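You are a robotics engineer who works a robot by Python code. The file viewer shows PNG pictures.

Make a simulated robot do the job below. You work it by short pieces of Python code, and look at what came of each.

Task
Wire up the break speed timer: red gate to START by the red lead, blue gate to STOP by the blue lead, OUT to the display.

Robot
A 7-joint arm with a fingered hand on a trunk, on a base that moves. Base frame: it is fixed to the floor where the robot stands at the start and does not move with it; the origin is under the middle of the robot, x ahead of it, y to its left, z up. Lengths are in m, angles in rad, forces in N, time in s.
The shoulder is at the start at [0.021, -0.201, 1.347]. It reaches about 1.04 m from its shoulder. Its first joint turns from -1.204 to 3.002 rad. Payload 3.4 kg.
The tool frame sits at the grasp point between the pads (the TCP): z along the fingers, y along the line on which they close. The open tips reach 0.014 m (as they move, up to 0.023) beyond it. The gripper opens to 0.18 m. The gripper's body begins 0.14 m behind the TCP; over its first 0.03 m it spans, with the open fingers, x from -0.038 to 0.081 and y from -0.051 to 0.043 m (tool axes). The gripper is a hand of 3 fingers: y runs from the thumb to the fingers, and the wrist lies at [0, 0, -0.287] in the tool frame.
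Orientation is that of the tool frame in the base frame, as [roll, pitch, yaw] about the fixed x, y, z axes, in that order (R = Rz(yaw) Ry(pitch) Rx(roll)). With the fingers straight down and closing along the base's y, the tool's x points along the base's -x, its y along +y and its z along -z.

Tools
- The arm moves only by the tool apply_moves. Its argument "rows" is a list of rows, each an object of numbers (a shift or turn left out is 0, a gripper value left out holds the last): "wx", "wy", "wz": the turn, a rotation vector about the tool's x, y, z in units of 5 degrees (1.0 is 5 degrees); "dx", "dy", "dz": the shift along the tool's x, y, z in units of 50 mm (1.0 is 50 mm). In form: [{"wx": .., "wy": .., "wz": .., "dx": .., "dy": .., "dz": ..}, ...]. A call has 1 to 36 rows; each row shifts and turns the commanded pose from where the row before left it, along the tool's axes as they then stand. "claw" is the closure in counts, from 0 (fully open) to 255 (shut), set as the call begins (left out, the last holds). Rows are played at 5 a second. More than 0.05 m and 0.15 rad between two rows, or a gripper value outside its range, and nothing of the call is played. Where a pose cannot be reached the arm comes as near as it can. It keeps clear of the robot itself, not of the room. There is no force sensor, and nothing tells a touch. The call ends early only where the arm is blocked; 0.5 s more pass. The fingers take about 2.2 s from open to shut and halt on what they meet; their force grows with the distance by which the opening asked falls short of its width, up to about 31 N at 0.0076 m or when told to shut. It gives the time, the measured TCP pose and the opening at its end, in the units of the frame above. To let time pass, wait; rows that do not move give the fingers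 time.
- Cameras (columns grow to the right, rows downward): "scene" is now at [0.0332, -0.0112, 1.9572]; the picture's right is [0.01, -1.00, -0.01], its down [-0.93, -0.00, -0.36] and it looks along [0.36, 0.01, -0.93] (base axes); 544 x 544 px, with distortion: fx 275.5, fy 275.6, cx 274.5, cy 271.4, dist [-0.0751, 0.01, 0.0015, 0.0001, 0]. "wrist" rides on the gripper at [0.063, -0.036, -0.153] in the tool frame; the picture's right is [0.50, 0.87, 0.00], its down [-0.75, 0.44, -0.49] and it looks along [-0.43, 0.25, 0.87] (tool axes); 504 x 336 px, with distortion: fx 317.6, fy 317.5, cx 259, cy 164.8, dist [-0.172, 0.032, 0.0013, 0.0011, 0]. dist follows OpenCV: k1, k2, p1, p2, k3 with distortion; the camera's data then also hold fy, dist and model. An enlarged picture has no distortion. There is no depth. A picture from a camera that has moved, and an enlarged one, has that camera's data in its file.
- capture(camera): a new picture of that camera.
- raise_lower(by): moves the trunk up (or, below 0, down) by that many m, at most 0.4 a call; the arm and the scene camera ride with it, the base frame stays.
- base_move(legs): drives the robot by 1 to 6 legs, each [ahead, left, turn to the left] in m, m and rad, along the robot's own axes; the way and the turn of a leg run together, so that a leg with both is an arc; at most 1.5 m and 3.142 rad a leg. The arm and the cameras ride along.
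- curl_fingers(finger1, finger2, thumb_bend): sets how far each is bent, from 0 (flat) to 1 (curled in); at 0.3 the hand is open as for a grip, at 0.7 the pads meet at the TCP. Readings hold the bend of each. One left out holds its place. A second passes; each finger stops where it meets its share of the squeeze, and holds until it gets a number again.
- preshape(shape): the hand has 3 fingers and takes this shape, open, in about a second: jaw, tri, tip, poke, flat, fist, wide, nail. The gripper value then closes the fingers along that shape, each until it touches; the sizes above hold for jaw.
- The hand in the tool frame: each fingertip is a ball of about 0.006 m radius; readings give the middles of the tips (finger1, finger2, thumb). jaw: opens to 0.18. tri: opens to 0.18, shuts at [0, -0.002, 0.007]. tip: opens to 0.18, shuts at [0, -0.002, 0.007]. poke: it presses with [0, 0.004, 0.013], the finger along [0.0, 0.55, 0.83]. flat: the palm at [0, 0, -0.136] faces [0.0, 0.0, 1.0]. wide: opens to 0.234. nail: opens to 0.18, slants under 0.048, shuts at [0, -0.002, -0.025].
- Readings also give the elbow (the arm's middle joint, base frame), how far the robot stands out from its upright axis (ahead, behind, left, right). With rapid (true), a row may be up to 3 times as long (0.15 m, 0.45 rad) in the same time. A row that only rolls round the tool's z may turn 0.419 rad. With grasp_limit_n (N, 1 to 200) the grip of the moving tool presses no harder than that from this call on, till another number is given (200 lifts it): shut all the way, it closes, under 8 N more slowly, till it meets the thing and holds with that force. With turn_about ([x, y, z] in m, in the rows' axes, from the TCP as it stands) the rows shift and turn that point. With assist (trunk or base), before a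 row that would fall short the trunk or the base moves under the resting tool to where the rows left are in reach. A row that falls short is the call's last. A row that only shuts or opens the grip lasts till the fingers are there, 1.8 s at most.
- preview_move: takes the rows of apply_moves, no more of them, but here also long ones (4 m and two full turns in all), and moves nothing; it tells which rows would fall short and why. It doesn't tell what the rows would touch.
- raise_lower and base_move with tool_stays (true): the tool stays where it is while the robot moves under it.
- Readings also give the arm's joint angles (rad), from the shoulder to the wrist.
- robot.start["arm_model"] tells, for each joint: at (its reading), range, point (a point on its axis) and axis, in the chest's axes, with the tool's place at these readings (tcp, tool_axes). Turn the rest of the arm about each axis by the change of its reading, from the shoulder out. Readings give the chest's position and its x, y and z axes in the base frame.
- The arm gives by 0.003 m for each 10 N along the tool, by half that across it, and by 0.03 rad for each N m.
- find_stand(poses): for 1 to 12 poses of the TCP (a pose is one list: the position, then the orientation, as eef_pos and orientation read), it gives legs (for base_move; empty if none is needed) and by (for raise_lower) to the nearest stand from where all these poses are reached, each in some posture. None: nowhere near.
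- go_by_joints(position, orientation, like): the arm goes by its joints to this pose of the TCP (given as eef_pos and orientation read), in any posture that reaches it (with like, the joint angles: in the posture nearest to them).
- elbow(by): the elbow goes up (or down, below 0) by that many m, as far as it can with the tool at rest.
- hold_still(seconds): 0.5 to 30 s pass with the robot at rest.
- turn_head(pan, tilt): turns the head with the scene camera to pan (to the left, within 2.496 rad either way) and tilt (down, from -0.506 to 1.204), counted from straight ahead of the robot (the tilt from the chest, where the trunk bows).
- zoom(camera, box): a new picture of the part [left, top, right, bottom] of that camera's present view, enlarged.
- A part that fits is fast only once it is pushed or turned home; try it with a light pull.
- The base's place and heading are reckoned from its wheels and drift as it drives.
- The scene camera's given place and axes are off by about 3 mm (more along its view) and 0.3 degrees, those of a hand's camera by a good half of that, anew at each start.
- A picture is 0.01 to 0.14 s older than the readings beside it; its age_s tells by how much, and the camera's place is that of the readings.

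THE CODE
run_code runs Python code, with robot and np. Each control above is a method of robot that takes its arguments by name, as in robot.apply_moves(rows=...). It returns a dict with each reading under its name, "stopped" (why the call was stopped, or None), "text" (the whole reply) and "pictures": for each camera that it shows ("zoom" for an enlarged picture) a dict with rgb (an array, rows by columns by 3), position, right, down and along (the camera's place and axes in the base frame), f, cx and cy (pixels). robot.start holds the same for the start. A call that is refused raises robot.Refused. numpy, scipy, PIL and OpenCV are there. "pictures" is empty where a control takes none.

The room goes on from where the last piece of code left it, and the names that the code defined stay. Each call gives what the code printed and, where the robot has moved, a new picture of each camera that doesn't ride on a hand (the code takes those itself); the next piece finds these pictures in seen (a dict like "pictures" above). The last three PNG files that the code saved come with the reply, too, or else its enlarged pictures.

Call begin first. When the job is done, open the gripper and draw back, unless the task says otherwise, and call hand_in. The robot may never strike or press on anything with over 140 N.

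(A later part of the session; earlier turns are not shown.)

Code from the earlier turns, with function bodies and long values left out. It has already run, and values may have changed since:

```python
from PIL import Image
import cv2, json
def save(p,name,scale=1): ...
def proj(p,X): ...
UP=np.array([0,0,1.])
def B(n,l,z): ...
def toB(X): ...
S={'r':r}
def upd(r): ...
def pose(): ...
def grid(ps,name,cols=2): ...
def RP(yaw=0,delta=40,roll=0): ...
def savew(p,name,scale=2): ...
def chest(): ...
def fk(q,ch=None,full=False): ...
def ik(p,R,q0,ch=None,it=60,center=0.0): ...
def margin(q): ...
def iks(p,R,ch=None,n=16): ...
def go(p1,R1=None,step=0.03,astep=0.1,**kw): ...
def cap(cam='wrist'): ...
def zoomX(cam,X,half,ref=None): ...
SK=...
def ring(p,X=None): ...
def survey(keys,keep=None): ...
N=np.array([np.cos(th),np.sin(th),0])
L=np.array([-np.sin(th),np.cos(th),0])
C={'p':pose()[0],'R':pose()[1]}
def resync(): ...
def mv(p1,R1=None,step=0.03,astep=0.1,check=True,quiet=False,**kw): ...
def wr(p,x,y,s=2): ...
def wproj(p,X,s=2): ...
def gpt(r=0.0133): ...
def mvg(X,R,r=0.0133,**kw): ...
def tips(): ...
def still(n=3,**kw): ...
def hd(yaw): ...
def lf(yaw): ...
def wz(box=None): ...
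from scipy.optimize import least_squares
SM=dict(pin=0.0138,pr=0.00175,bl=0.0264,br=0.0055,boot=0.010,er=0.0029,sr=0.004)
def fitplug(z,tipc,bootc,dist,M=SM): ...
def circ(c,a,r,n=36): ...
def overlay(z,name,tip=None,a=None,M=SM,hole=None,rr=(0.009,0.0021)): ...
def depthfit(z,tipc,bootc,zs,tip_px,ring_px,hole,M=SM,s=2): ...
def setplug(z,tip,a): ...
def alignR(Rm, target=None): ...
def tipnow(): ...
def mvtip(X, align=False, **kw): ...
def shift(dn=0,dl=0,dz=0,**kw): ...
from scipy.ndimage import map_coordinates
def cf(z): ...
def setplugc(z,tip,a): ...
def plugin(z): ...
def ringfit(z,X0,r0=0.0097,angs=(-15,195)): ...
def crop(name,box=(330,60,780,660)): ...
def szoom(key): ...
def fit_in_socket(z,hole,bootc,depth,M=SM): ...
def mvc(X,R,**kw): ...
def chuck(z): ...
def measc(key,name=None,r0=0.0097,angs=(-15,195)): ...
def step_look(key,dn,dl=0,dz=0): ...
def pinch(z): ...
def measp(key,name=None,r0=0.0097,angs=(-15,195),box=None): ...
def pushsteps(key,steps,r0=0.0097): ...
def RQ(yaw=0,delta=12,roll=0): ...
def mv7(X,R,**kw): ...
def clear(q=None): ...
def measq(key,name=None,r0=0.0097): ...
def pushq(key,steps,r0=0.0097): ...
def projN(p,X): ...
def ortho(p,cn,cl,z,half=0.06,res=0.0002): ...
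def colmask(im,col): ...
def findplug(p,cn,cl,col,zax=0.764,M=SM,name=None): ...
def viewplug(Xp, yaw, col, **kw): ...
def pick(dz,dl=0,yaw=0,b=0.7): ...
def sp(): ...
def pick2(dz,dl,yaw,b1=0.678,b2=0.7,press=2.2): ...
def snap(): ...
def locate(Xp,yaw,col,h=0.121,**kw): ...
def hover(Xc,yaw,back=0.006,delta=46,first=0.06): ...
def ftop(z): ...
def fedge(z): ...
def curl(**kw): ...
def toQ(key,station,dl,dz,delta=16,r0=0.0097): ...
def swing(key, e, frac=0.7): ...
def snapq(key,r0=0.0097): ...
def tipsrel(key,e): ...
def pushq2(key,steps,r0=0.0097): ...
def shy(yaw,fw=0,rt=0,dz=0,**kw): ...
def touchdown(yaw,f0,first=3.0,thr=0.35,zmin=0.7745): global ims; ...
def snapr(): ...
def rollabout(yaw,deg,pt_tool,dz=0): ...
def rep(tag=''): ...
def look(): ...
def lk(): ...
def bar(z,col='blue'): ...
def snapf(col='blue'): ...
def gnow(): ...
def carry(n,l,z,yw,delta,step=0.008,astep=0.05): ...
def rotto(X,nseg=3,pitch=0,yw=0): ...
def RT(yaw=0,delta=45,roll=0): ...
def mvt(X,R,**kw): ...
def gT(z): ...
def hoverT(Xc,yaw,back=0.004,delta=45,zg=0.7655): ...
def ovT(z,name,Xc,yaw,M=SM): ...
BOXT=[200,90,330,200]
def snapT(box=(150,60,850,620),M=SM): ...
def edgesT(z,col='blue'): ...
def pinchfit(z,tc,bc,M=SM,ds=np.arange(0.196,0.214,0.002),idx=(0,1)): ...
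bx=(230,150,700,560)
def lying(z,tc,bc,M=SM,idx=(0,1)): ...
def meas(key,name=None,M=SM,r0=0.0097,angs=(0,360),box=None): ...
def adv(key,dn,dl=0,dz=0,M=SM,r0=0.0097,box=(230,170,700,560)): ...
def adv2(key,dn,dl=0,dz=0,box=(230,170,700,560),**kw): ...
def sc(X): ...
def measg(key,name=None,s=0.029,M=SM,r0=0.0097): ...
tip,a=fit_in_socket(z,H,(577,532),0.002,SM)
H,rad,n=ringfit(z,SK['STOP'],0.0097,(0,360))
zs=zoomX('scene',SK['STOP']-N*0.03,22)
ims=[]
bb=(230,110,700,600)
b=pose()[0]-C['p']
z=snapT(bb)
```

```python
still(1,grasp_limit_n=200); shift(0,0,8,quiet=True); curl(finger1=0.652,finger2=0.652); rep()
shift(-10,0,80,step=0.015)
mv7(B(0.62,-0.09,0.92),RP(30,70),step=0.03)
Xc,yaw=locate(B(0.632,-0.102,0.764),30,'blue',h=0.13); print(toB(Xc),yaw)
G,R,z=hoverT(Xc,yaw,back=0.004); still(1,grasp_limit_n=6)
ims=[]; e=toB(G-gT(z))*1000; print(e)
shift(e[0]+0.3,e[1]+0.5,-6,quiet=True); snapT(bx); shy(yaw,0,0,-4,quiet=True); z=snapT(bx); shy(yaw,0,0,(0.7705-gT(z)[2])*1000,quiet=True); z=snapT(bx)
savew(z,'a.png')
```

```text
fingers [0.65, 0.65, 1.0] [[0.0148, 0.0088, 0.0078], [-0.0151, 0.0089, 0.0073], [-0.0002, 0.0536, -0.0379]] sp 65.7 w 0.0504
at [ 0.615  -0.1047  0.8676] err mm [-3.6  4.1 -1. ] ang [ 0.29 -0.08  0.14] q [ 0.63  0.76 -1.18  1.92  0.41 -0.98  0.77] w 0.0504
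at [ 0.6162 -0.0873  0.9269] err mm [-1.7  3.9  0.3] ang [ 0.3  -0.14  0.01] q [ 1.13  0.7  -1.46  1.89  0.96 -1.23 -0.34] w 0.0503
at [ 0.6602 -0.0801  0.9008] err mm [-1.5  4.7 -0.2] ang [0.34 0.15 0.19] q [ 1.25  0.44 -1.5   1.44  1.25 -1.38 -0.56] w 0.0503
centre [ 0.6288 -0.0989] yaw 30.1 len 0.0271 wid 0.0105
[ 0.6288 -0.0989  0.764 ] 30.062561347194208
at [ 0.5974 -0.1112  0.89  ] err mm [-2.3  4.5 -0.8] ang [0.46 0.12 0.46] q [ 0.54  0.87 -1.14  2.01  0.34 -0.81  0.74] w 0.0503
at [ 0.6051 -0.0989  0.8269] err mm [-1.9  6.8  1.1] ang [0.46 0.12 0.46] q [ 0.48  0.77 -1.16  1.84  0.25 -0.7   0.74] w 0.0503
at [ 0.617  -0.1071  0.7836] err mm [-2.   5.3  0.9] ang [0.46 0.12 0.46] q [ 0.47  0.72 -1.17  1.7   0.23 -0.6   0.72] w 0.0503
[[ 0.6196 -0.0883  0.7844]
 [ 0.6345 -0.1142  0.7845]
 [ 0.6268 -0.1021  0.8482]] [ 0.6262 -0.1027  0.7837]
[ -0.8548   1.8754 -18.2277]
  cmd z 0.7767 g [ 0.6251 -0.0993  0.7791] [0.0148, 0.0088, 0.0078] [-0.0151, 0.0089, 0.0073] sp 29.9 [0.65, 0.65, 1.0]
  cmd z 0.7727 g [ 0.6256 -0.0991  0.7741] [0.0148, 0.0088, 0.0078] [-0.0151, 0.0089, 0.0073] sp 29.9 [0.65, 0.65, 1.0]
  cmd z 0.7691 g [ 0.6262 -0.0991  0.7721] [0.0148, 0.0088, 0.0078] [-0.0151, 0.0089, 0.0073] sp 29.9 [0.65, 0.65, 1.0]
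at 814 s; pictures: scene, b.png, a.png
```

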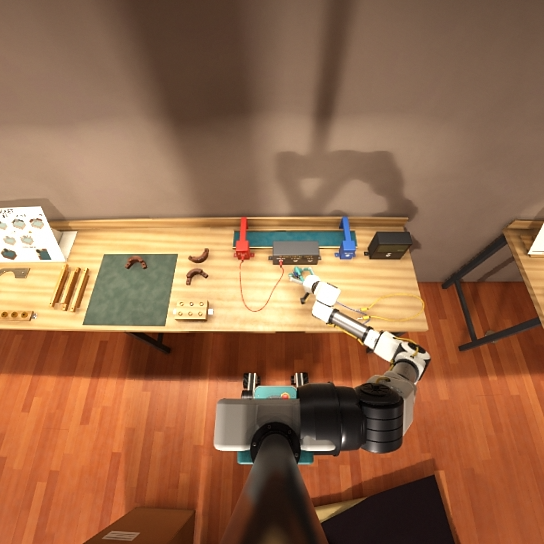

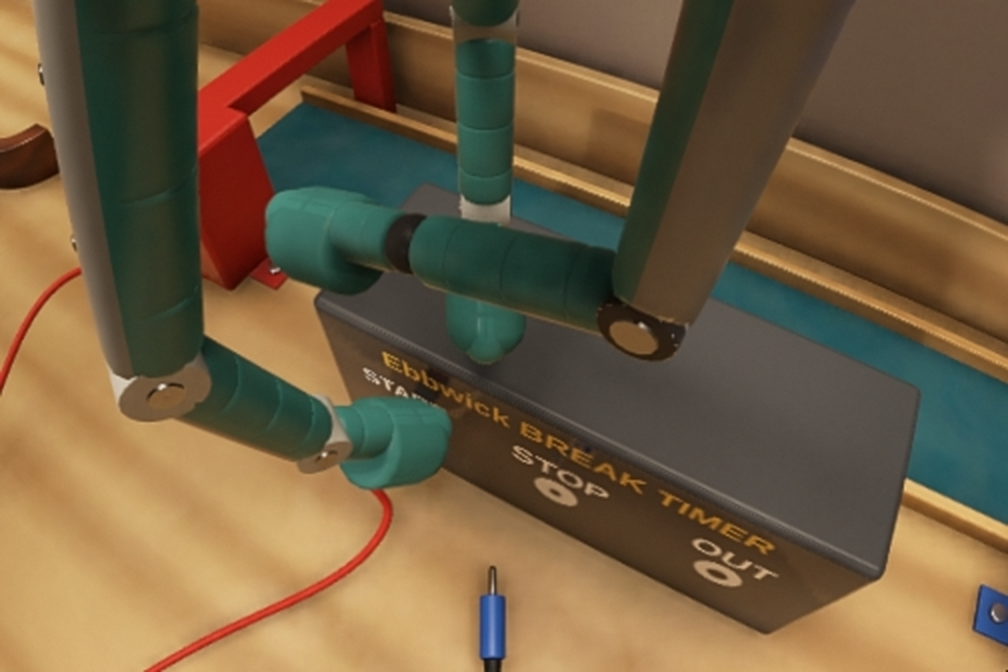

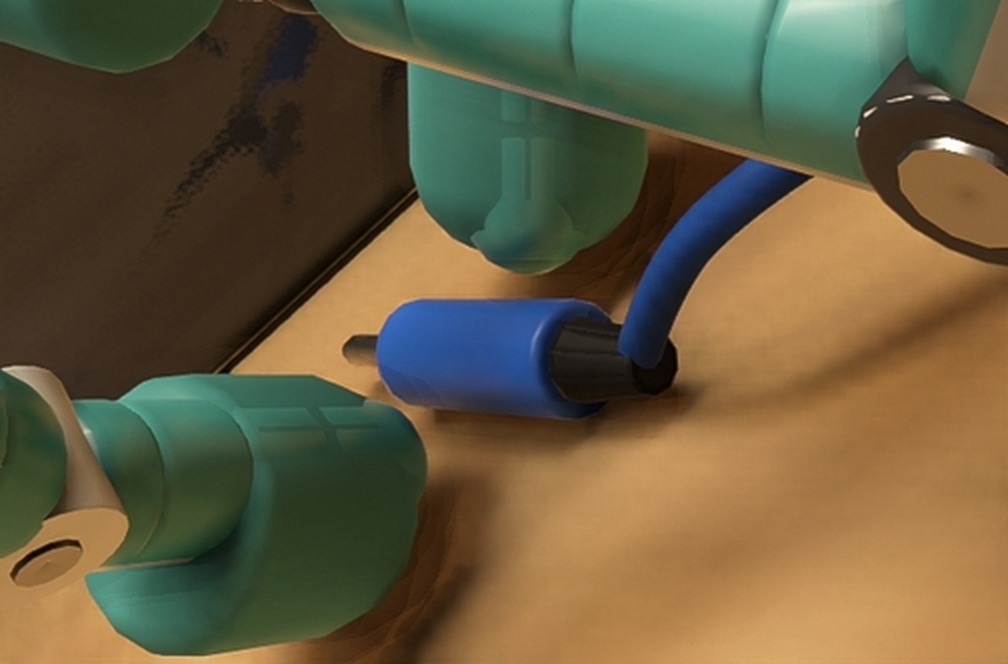

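```python
def lying(z,tc,bc,M=SM):
    best=min((abs(fitplug(z,tc,bc,d,M)[1][2]),d) for d in np.arange(0.17,0.25,0.0001))[1]
    tip,a=fitplug(z,tc,bc,best,M); g=gT(z); s=(tip-g)@a; off=tip-a*s-g; lf=np.cross(UP,a)
    print('d',round(best,4),'yaw',round(np.degrees(np.arctan2(a@L,a@N)),1),'s',round(s*1000,1),'axis - g: left,up',round(off@lf*1000,1),round(off[2]*1000,1),'axis z',tip[2].round(4)); return s*1000,off@lf*1000,off[2]*1000
s_,lf_,up_=lying(z,(359,350),(655,367))
ims=[]
shy(yaw,s_-29.5,-lf_,up_+2.9,quiet=True); upd(robot.hold_still(seconds=0.5)); z=snapT(bx)
curl(finger1=0.662,finger2=0.662); z=snapT(bx); savew(z,'a.png')
```

```text
d 0.2024 yaw 29.6 s 28.1 axis - g: left,up -1.3 -4.3 axis z 0.7678
  cmd z 0.7677 g [ 0.6242 -0.1022  0.7699] [0.0148, 0.0088, 0.0078] [-0.0151, 0.0089, 0.0073] sp 29.9 [0.65, 0.65, 1.0]
  cmd z 0.7677 g [ 0.6242 -0.1022  0.7699] [0.0141, 0.0087, 0.0078] [-0.014, 0.0076, 0.007] sp 28.1 [0.66, 0.66, 1.0]
at 816 s; pictures: scene, a.png
```

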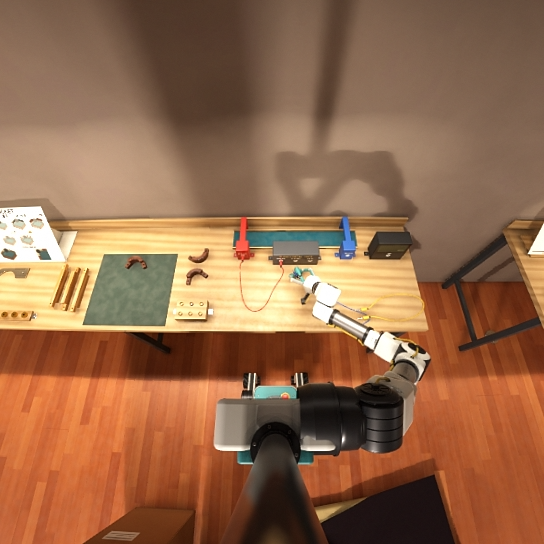

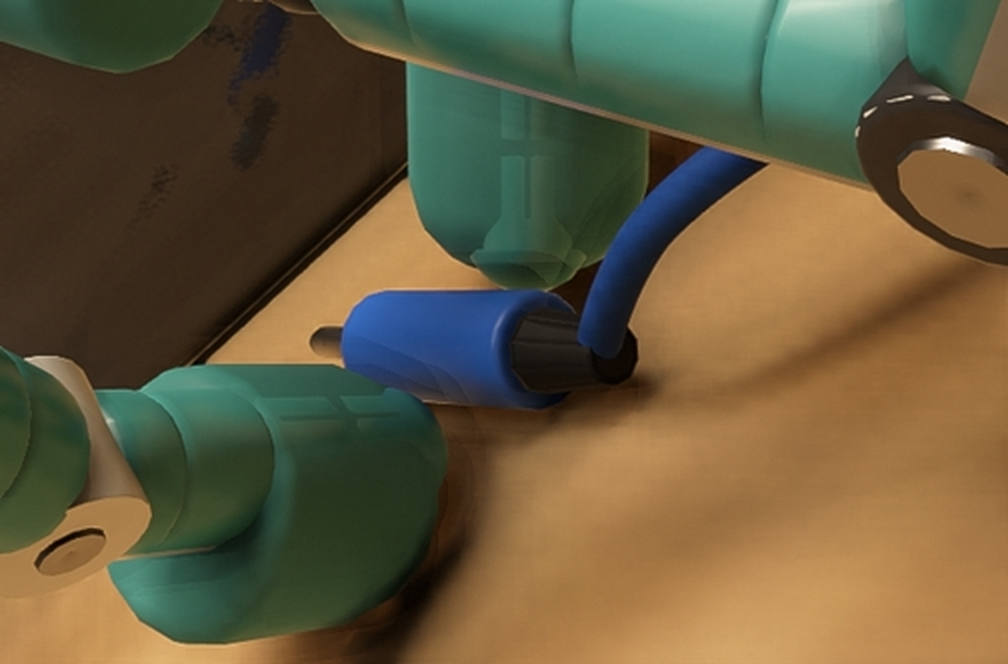

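```python
lying(z,(326,342),(614,355)); ims=[]
curl(finger1=0.672,finger2=0.672); snapT(bx)
curl(finger1=0.692,finger2=0.692); snapT(bx)
shy(yaw,0,0,4,step=0.0015,quiet=True,grasp_limit_n=13); snapT(bx)
curl(finger1=0.692,finger2=0.692); z=snapT(bx)
grid(ims,'a.png',4)
```

```text
d 0.2034 yaw 29.7 s 30.8 axis - g: left,up -0.5 -1.8 axis z 0.7681
  cmd z 0.7677 g [ 0.6242 -0.1022  0.77  ] [0.0122, 0.007, 0.0082] [-0.0128, 0.0066, 0.0065] sp 25.1 [0.67, 0.67, 1.0]
  cmd z 0.7677 g [ 0.6242 -0.1019  0.7709] [0.0101, 0.0055, 0.0084] [-0.0103, 0.006, 0.0082] sp 20.4 [0.68, 0.67, 1.0]
  cmd z 0.7717 g [ 0.6251 -0.1028  0.7716] [0.009, 0.0038, 0.0077] [-0.0109, 0.004, 0.0081] sp 19.9 [0.68, 0.68, 1.0]
  cmd z 0.7717 g [ 0.6255 -0.1024  0.7739] [0.0103, 0.0064, 0.0076] [-0.0081, 0.0061, 0.0085] sp 18.4 [0.67, 0.68, 1.0]
at 820 s; pictures: scene, a.png
```

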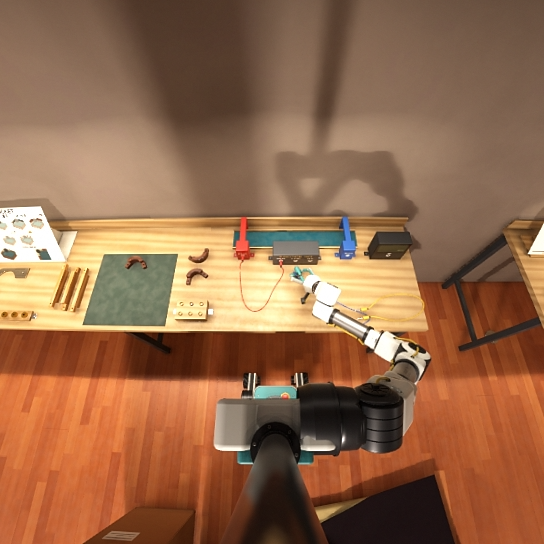

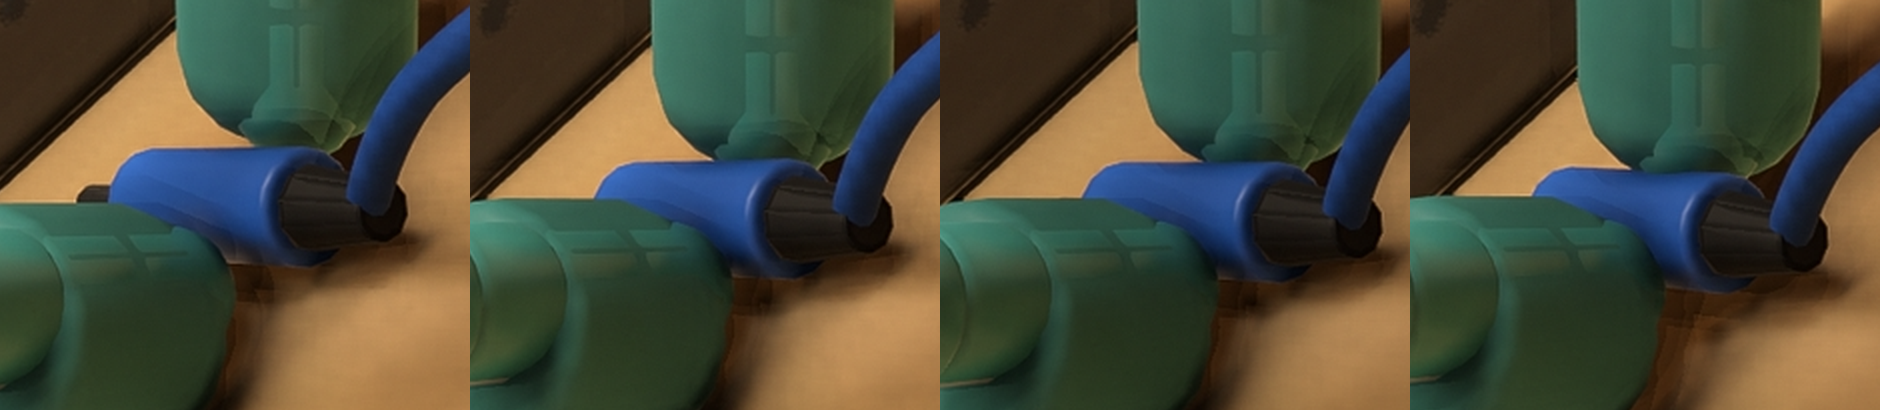

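```python
ims=[]
b=pose()[0]-C['p']
mvt(B(0.630,-0.101,0.780)-b,RT(15,45),step=0.01,astep=0.05,check=False); snapT(bx)
mvt(B(0.636,-0.1005,0.783)-b,RT(1,45),step=0.01,astep=0.05,check=False); z=snapT(bx)
grid(ims,'b.png',2); savew(z,'a.png')
zs=zoomX('scene',SK['STOP']-N*0.04-UP*0.02,22); save(zs,'c.png',2)
```

```text
at [ 0.62   -0.1042  0.782 ] err mm [-1.3  6.4  2.4] ang [0.17 0.03 0.23] q [ 0.35  0.58 -1.04  1.68 -0.03 -0.81  0.95] w 0.0518
  cmd z 0.7796 g [ 0.6281 -0.1018  0.7826] [0.0103, 0.0064, 0.0076] [-0.0081, 0.0061, 0.0085] sp 18.4 [0.68, 0.68, 1.0]
at [ 0.6247 -0.1022  0.7824] err mm [-2.3  5.6 -0.2] ang [0.51 0.06 0.08] q [ 0.3   0.43 -0.97  1.63 -0.2  -1.01  1.11] w 0.0518
  cmd z 0.7826 g [ 0.6342 -0.1034  0.7837] [0.0103, 0.0064, 0.0076] [-0.0081, 0.0061, 0.0085] sp 18.4 [0.68, 0.68, 1.0]
at 823 s; pictures: scene, b.png, a.png, c.png
```

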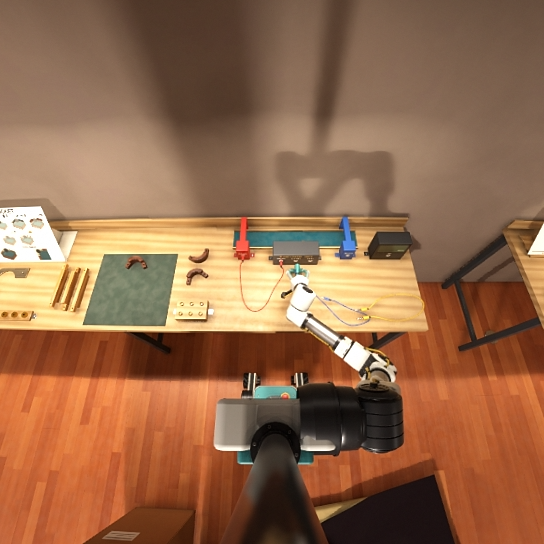

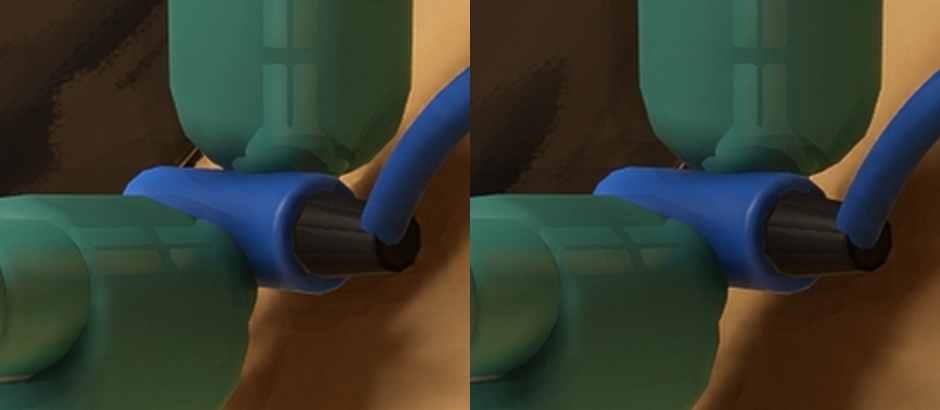

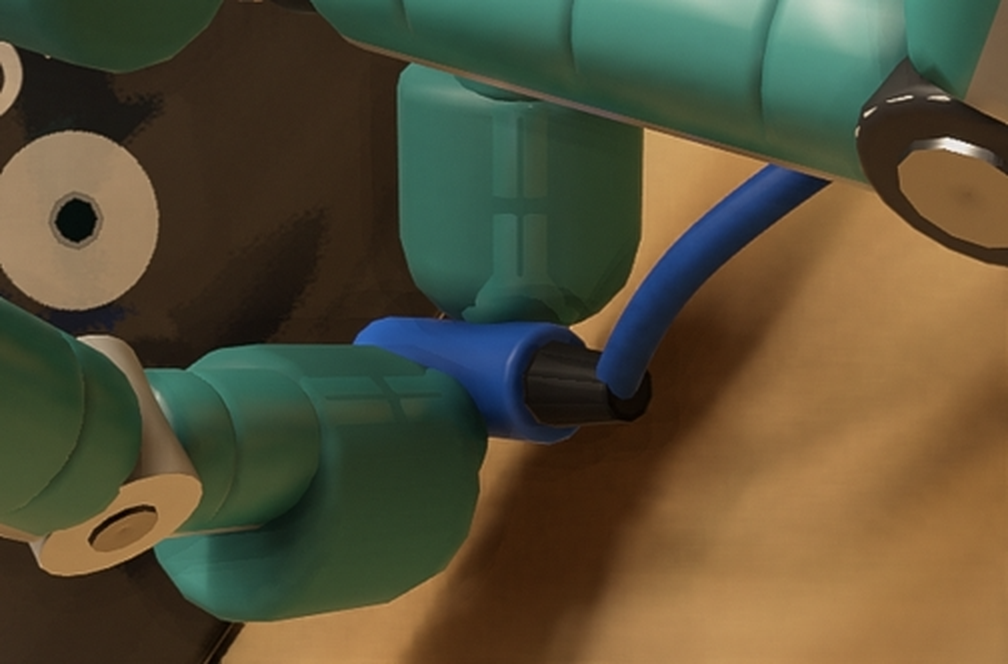

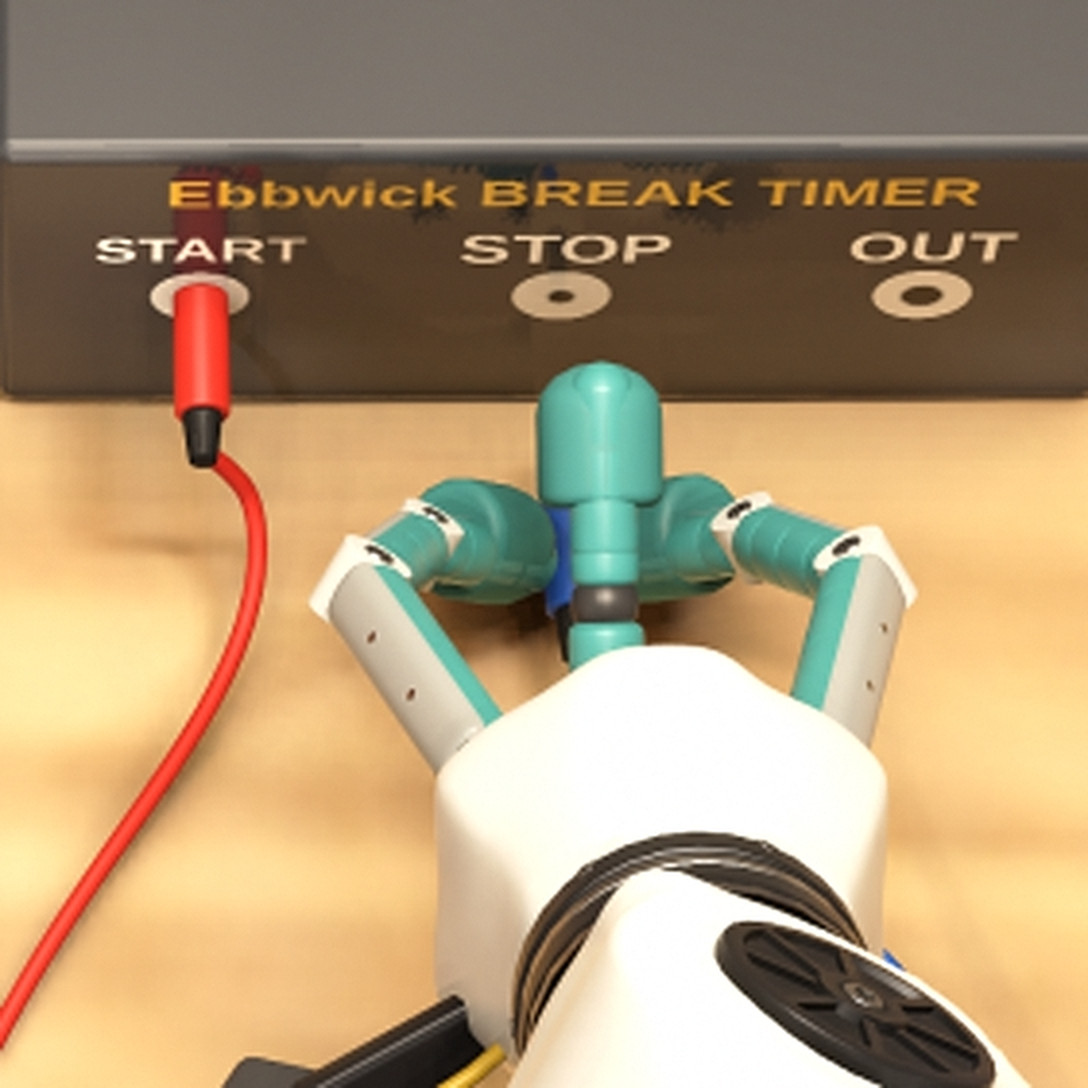

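```python
tc,bc=(335,367),(628,392)
pinchfit(z,tc,bc,ds=np.arange(0.200,0.210,0.002))
H,rad,n=ringfit(z,SK['STOP'],0.0097,(0,360)); print(toB(H),rad,n)
off=np.array((561,296))-np.array(proj(zs,H))*2
for d in np.arange(0.200,0.210,0.002):
    tip,a=fitplug(z,tc,bc,d); print(round(d,3),sc(tip-a*0.0502),sc(tip-a*0.0402+L*0.0055))
tip,a=fitplug(z,tc,bc,0.205); overlay(z,'a.png',tip,a,hole=H,rr=(rad,0.0021))
```

```text
0.2 tip [ 0.6615 -0.1011  0.781 ] yaw,pitch [-0.3 -0.1] s 26.8 axis-pinch left,up 1.3 -1.7
0.202 tip [ 0.6632 -0.1017  0.7802] yaw,pitch [-0.   0.3] s 28.5 axis-pinch left,up 0.6 -2.7
0.204 tip [ 0.665  -0.1023  0.7793] yaw,pitch [0.2 0.7] s 30.2 axis-pinch left,up -0.1 -3.8
0.206 tip [ 0.6667 -0.1028  0.7785] yaw,pitch [0.5 1.1] s 31.9 axis-pinch left,up -0.9 -4.9
0.208 tip [ 0.6684 -0.1034  0.7776] yaw,pitch [0.8 1.5] s 33.5 axis-pinch left,up -1.6 -6.0
[ 0.6808 -0.1006  0.8063] 0.009683380778046442 38
0.2 [567. 674.] [537. 628.]
0.202 [570. 669.] [540. 622.]
0.204 [573. 663.] [543. 617.]
0.206 [577. 658.] [546. 611.]
0.208 [580. 653.] [550. 606.]
at 823 s; pictures: a.png
```

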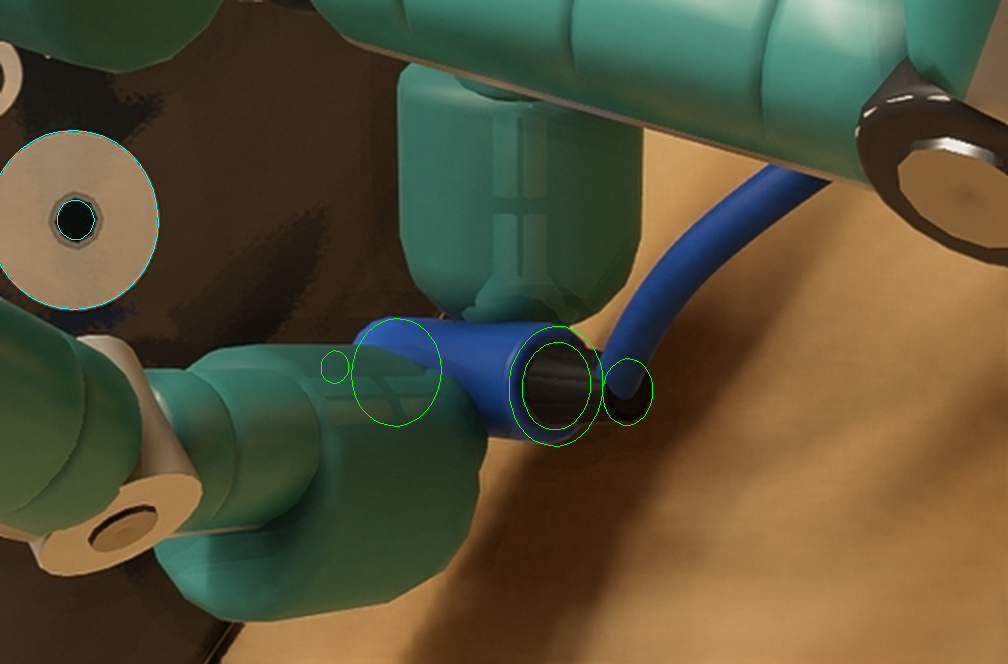

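```python
def ringfit2(z,X0,r0=0.00967):
    rgb=np.asarray(z['rgb']).astype(np.float32); g=cv2.GaussianBlur(rgb.min(2),(0,0),0.8)
    hs=cv2.cvtColor(np.asarray(z['rgb']).astype(np.uint8),cv2.COLOR_RGB2HSV).astype(int)
    bad=(((hs[...,0]>32)&(hs[...,0]<135)&(hs[...,1]>70)&(hs[...,2]>45))|((hs[...,1]>175)&(hs[...,2]>70))).astype(np.uint8); bad=cv2.dilate(bad,np.ones((5,5),np.uint8))
    X=X0.copy()
    for it,wd in enumerate((0.003,0.0015,0.001)):
        pts=[]
        for t in np.radians(np.linspace(0,360,90,endpoint=False)):
            dv=np.cos(t)*L+np.sin(t)*UP; rs=np.linspace(r0-wd,r0+wd,61)
            uv=np.array([proj(z,X+dv*s) for s in rs])
            if uv.min()<1 or uv[:,0].max()>g.shape[1]-2 or uv[:,1].max()>g.shape[0]-2: continue
            v=map_coordinates(g,[uv[:,1],uv[:,0]],order=1); dg=-np.gradient(v); i=int(np.argmax(dg))
            if i<3 or i>57 or dg[i]<1.0*wd/0.003: continue
            if bad[int(round(uv[i,1])),int(round(uv[i,0]))]: continue
            w=np.maximum(dg[i-3:i+4],0); s=(rs[i-3:i+4]*w).sum()/w.sum()
            pts.append([(X-X0+dv*s)@L,(X-X0+dv*s)@UP])
        pts=np.array(pts)*1000
        if len(pts)<5: return X0,r0,0
        f=least_squares(lambda c:np.hypot(pts[:,0]-c[0],pts[:,1]-c[1])-r0*1000,[(X-X0)@L*1000,(X-X0)@UP*1000],loss='cauchy',f_scale=0.3 if it==0 else 0.1)
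        X=X0+(f.x[0]*L+f.x[1]*UP)/1000
    return X,r0,int((np.abs(f.fun)<0.15).sum())
def meas(key,name=None,M=SM,r0=0.00967,box=None):
    z=wz(box or BOXT); tip,a=plugin(z); X,rad,n=ringfit2(z,SK[key],r0)
    e=toB(X-tip)*1000; z['H']=X
    print('hole - tip (n,l,z) mm',e.round(2),n,'plug yaw,pitch',np.degrees([np.arctan2(a@L,a@N),np.arcsin(a[2])]).round(2),S['r']['fingertips'][:2])
    if name: overlay(z,name,tip,a,M,hole=X,rr=(rad,0.0021))
    return e,z
tip,a=fitplug(z,(332,365),(627,391),0.205); setplugc(z,tip,a)
rotto(H-N*0.009,1)
e,z=meas('STOP','a.png')
```

```text
tip [ 0.666  -0.1025  0.7792] yaw,pitch [0.45 1.25] tool [-0.0012  0.027   0.0314] [-0.0107  0.723   0.6908]
at [ 0.632  -0.0981  0.8112] err mm [-0.8  7.4  0.6] ang [ 0.27 -0.    0.13] q [ 0.35  0.44 -0.97  1.69 -0.12 -1.1   1.08] w 0.0518
hole - tip (n,l,z) mm [ 6.7   0.4  -0.14] 34 plug yaw,pitch [ 0.   -0.12] [[0.0103, 0.0064, 0.0076], [-0.0081, 0.0061, 0.0085]]
at 825 s; pictures: scene, a.png
```

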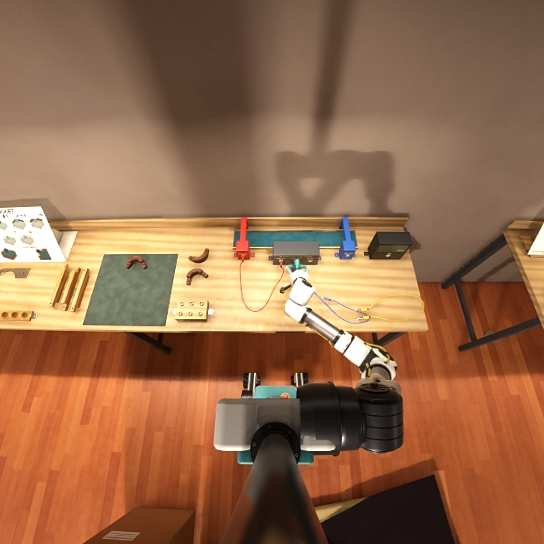

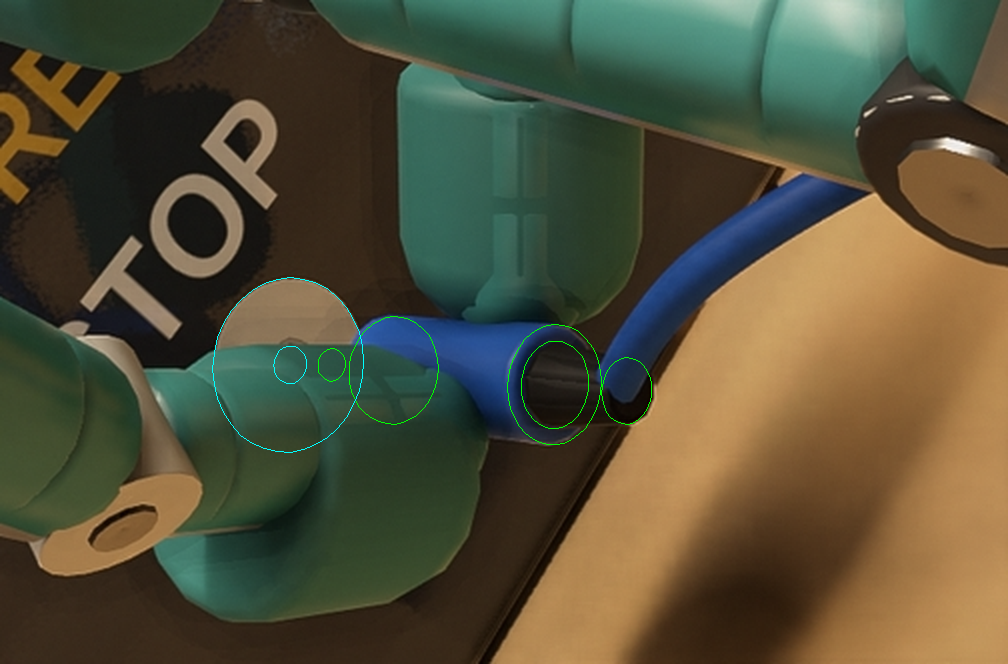

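```python
ims=[]; bb=(230,200,700,520)
e=adv('STOP',5,0.3,-0.1,box=bb)
e=adv('STOP',2.0,np.clip(e[1],-1,1)*0.8,np.clip(e[2],-1,1)*0.8,box=bb)
e=adv('STOP',2.0,np.clip(e[1],-1,1)*0.6,np.clip(e[2],-1,1)*0.6,box=bb)
e=adv('STOP',1.5,np.clip(e[1],-1,1)*0.4,np.clip(e[2],-1,1)*0.4,box=bb)
grid(ims,'a.png',2); grid([szoom('STOP')],'b.png',1)
```

```text
hole - tip (n,l,z) mm [2.87 0.3  0.72] 33 plug yaw,pitch [ 0.   -0.11] [[0.0103, 0.0064, 0.0076], [-0.0081, 0.0061, 0.0085]]
    lag [-1.6  7.  -0.1]
hole - tip (n,l,z) mm [1.14 0.15 0.24] 31 plug yaw,pitch [ 0.07 -0.14] [[0.0103, 0.0064, 0.0076], [-0.0081, 0.0061, 0.0085]]
    lag [-2.7  6.   1.2]
hole - tip (n,l,z) mm [-1.31  0.01  0.55] 32 plug yaw,pitch [ 0.03 -0.21] [[0.0103, 0.0064, 0.0076], [-0.0081, 0.0061, 0.0085]]
    lag [-2.8  5.7 -0.7]
hole - tip (n,l,z) mm [-1.61 -0.44 -0.58] 31 plug yaw,pitch [ 0.1  -0.04] [[0.0097, 0.0048, 0.0078], [-0.0081, 0.0051, 0.0079]]
    lag [-2.6  6.6 -0. ]
at 827 s; pictures: scene, a.png, b.png
```

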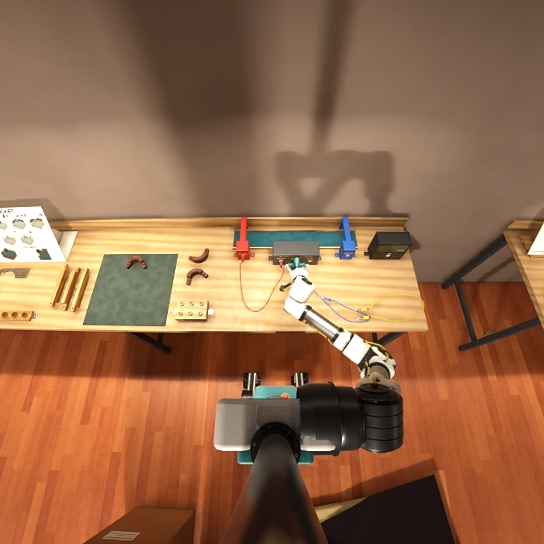

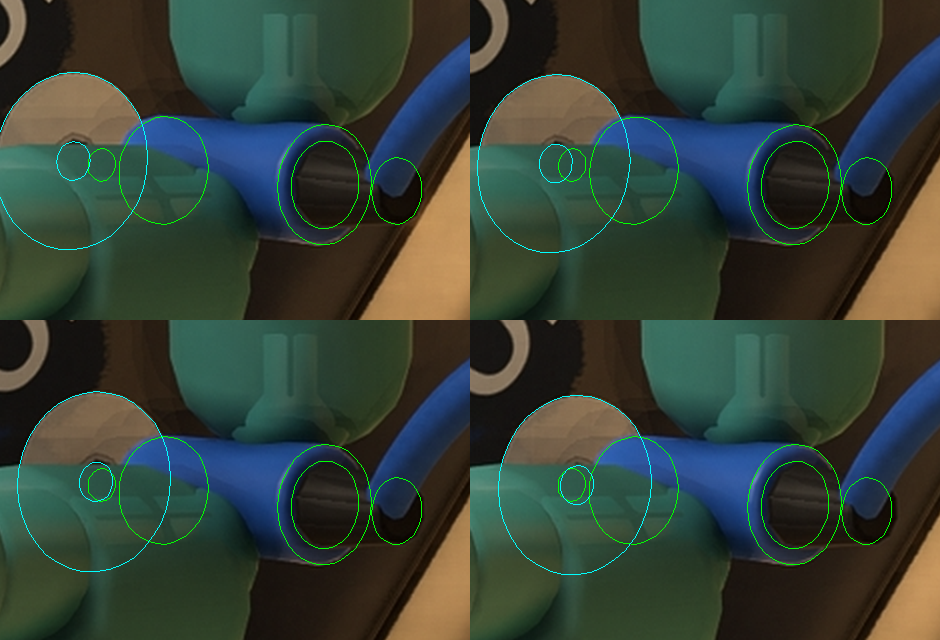

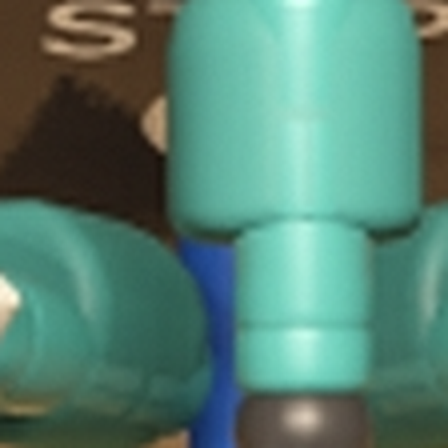

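```python
ims=[]
e=adv('STOP',1.3,0,0.2,box=bb)
e=adv('STOP',1.2,0,0.3,box=bb)
grid(ims,'a.png',2)
```

```text
hole - tip (n,l,z) mm [-1.81 -0.61 -1.06] 31 plug yaw,pitch [ 0.11 -0.03] [[0.0085, 0.0037, 0.0083], [-0.0087, 0.0045, 0.0077]]
    lag [-3.7  6.6 -0. ]
hole - tip (n,l,z) mm [-2.98  0.02 -0.61] 30 plug yaw,pitch [ 0.07 -0.03] [[0.0085, 0.0037, 0.0083], [-0.0085, 0.0042, 0.0087]]
    lag [-3.3  6.3  0.3]
at 828 s; pictures: scene, a.png
```

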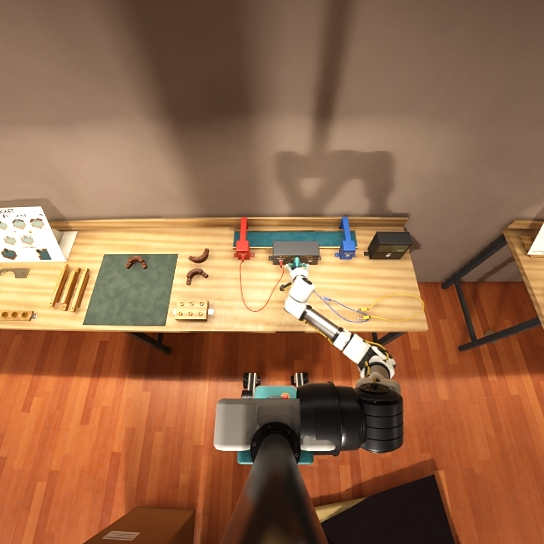

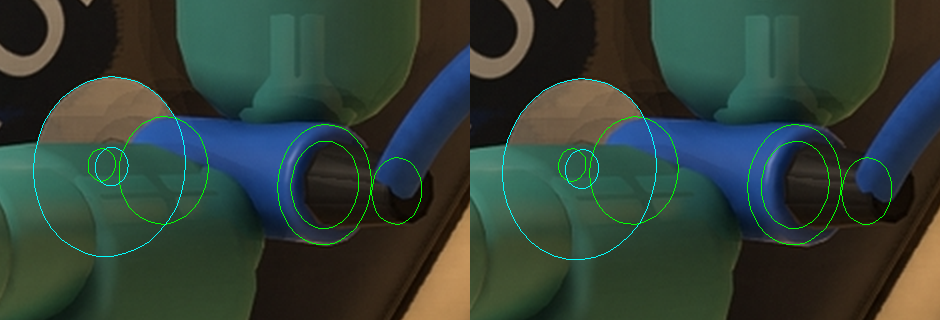

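```python
z=wz(BOXT); H,rad,n=ringfit2(z,SK['STOP']); 
zs=zoomX('scene',SK['STOP']-N*0.03,22); im=Image.fromarray(zs['rgb']).crop((220,160,360,340)).resize((840,1080),Image.LANCZOS); im.save('c.png')
for dep in (0.001,0.002,0.003,0.004):
    tip,a=fit_in_socket(z,H,(651,391),dep,SM); print(dep,[((np.array(proj(zs,x))-np.array(proj(zs,H)))*6).round() for x in (tip-a*0.0402+L*0.0055,tip-a*0.0502)])
tip,a=fit_in_socket(z,H,(651,391),0.0025,SM); overlay(z,'a.png',tip,a,hole=H,rr=(rad,0.0021))
```

```text
yaw,pitch [0.94 0.19]
0.001 [array([-55., 536.]), array([ 39., 675.])]
yaw,pitch [1.56 1.1 ]
0.002 [array([-50., 526.]), array([ 45., 666.])]
yaw,pitch [2.21 2.07]
0.003 [array([-45., 516.]), array([ 52., 657.])]
yaw,pitch [2.92 3.1 ]
0.004 [array([-40., 506.]), array([ 59., 648.])]
yaw,pitch [1.88 1.58]
at 828 s; pictures: c.png, a.png
```

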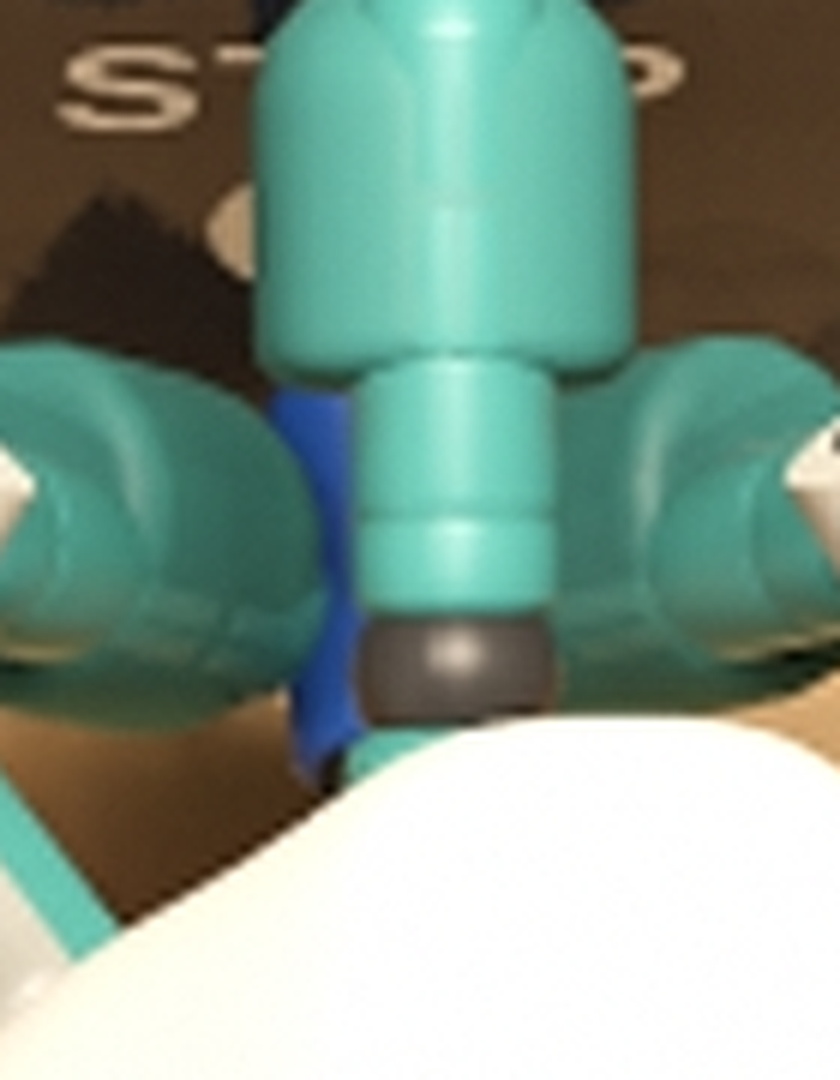

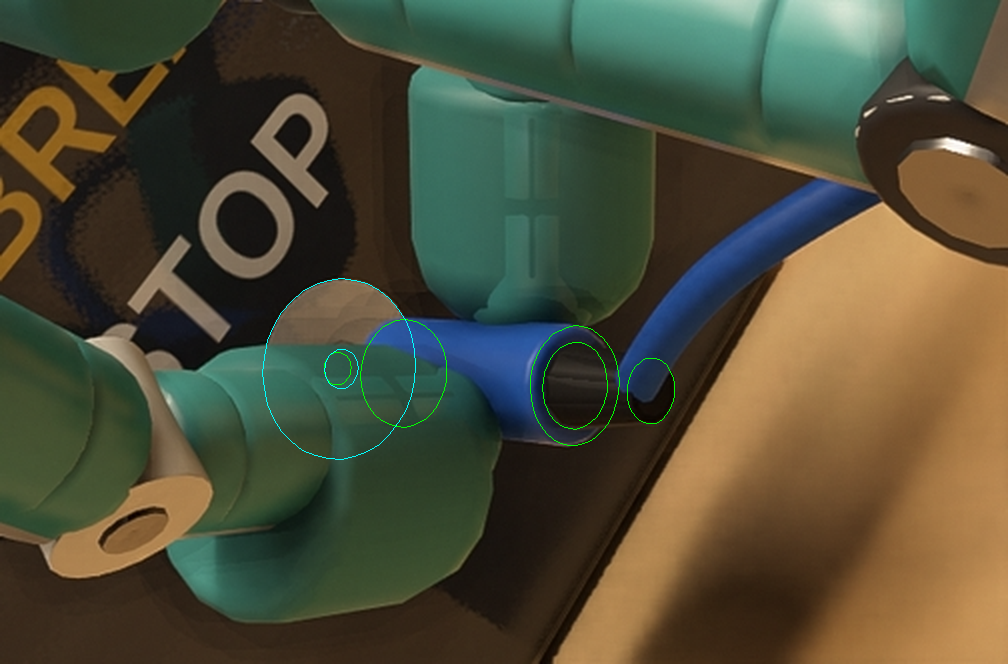

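```python
ims=[]; ims2=[]
def sz2(key):
    zs=zoomX('scene',SK[key]-N*0.03,22); u,v=proj(zs,SK[key]); u=int(u)+6; v=int(v)
    return np.asarray(Image.fromarray(zs['rgb']).crop((u-55,v-35,u+62,v+110)).resize((468,580),Image.LANCZOS))
for st in [(-0.8,-1.2,0),(0.8,-0.3,0.5),(0.8,0,0)]:
    e=adv('STOP',*st,box=bb); ims2.append(sz2('STOP'))
grid(ims,'a.png',3); grid(ims2,'b.png',3)
```

```text
hole - tip (n,l,z) mm [-3.25  0.33 -1.4 ] 29 plug yaw,pitch [ 0.12 -0.17] [[0.0085, 0.0037, 0.0083], [-0.0085, 0.0042, 0.0087]]
    lag [-2.8  7.4 -0.8]
hole - tip (n,l,z) mm [-4.08  0.67 -1.02] 27 plug yaw,pitch [ 0.06 -0.17] [[0.0087, 0.0044, 0.0072], [-0.0085, 0.0042, 0.0087]]
    lag [-3.2  6.   0.5]
hole - tip (n,l,z) mm [-6.4   1.09 -1.9 ] 26 plug yaw,pitch [ 0.07 -0.09] [[0.0089, 0.0047, 0.0086], [-0.0085, 0.0042, 0.0087]]
    lag [-1.6  5.3  0.4]
at 830 s; pictures: scene, a.png, b.png
```

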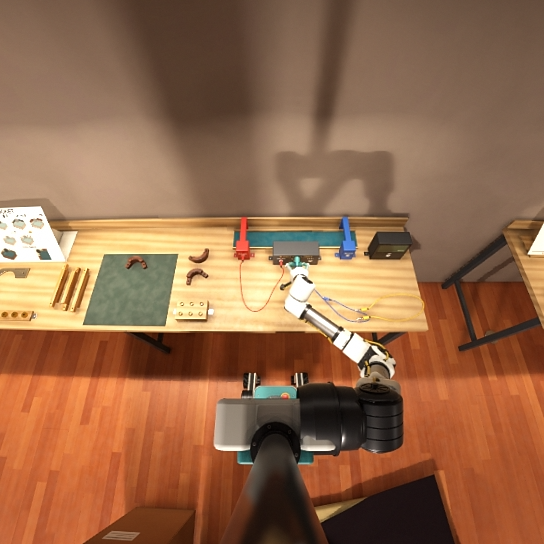

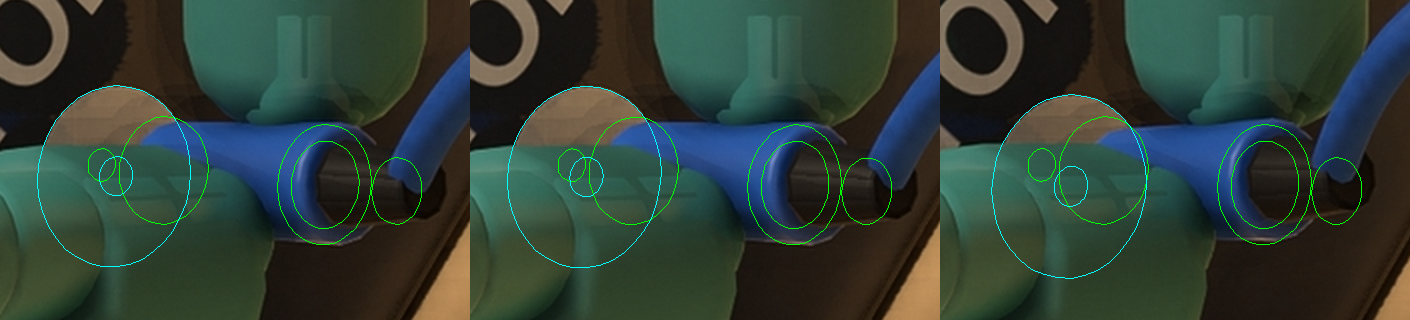

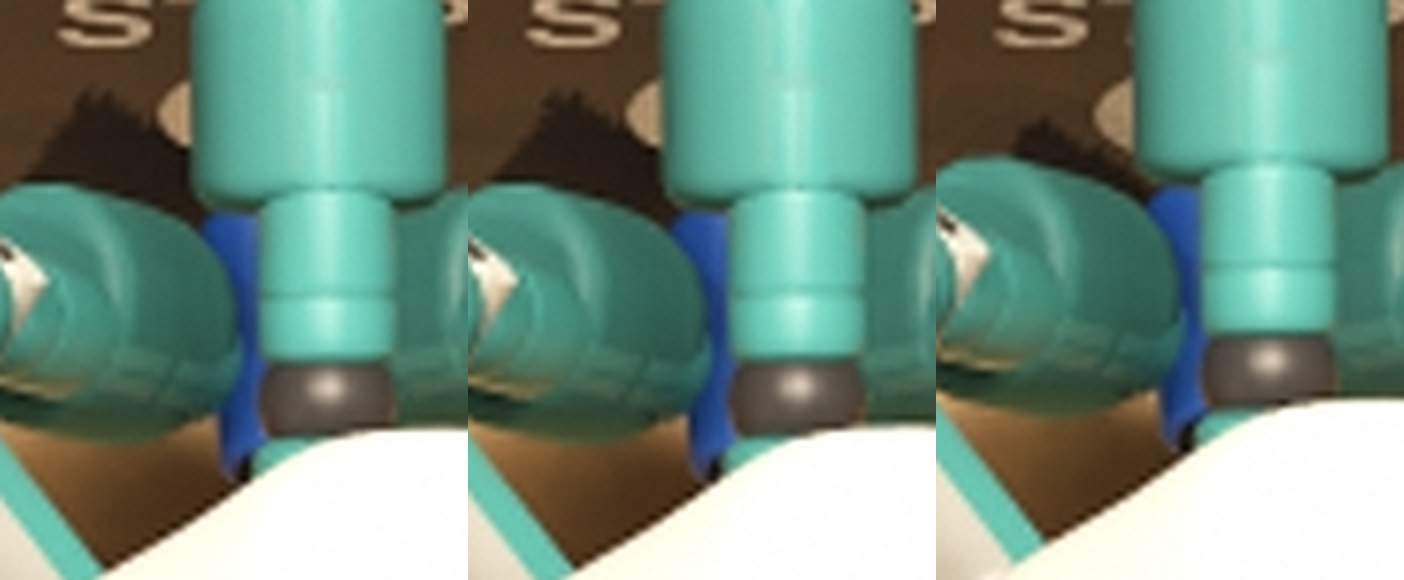

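```python
def insock(key,bootc,dep,M=SM,name='a.png',r0=0.00967):
    z=wz(BOXT); H,rad,n=ringfit2(z,SK[key],r0); tip,a=fit_in_socket(z,H,bootc,dep,M); overlay(z,name,tip,a,M,hole=H,rr=(rad,)); print('g-hole',(toB(gT(z)-H)*1000).round(1)); return z,H,tip,a
z,H,tip,a=insock('STOP',(639,378),0.0042)
```

```text
yaw,pitch [ 2.29 -3.86]
g-hole [-25.3  -1.7   7.1]
at 830 s; pictures: a.png
```

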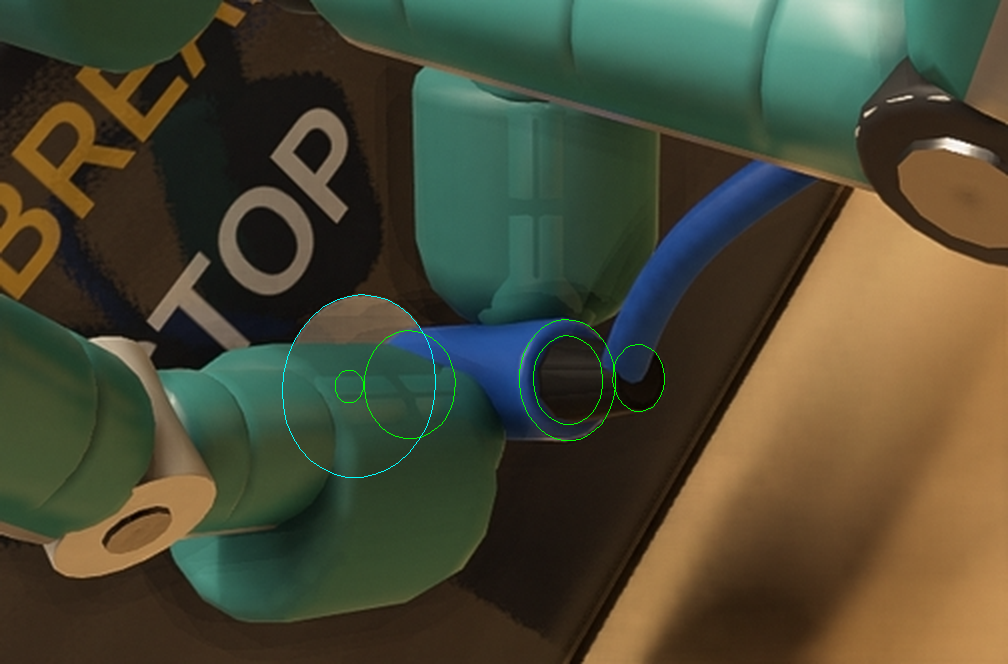

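```python
ims=[]; ims2=[]
for st in [(0.3,0.5,-1.8),(1.0,0,-0.5),(1.0,0,0)]:
    e=adv('STOP',*st,box=bb); ims2.append(sz2('STOP'))
grid(ims,'a.png',3); grid(ims2,'b.png',3)
```

```text
hole - tip (n,l,z) mm [-6.43  0.72 -0.47] 28 plug yaw,pitch [ 0.09 -0.17] [[0.0092, 0.0046, 0.0082], [-0.0085, 0.0042, 0.0087]]
    lag [-1.4  7.6  0.3]
hole - tip (n,l,z) mm [-5.89  0.46 -0.4 ] 30 plug yaw,pitch [ 0.05 -0.03] [[0.0087, 0.0031, 0.008], [-0.0085, 0.0042, 0.0087]]
    lag [-1.8  5.4  0.8]
hole - tip (n,l,z) mm [-7.53  0.61  0.79] 31 plug yaw,pitch [ 0.08 -0.11] [[0.0087, 0.0031, 0.008], [-0.0085, 0.0042, 0.0087]]
    lag [-3.   6.6  0.4]
at 832 s; pictures: scene, a.png, b.png
```

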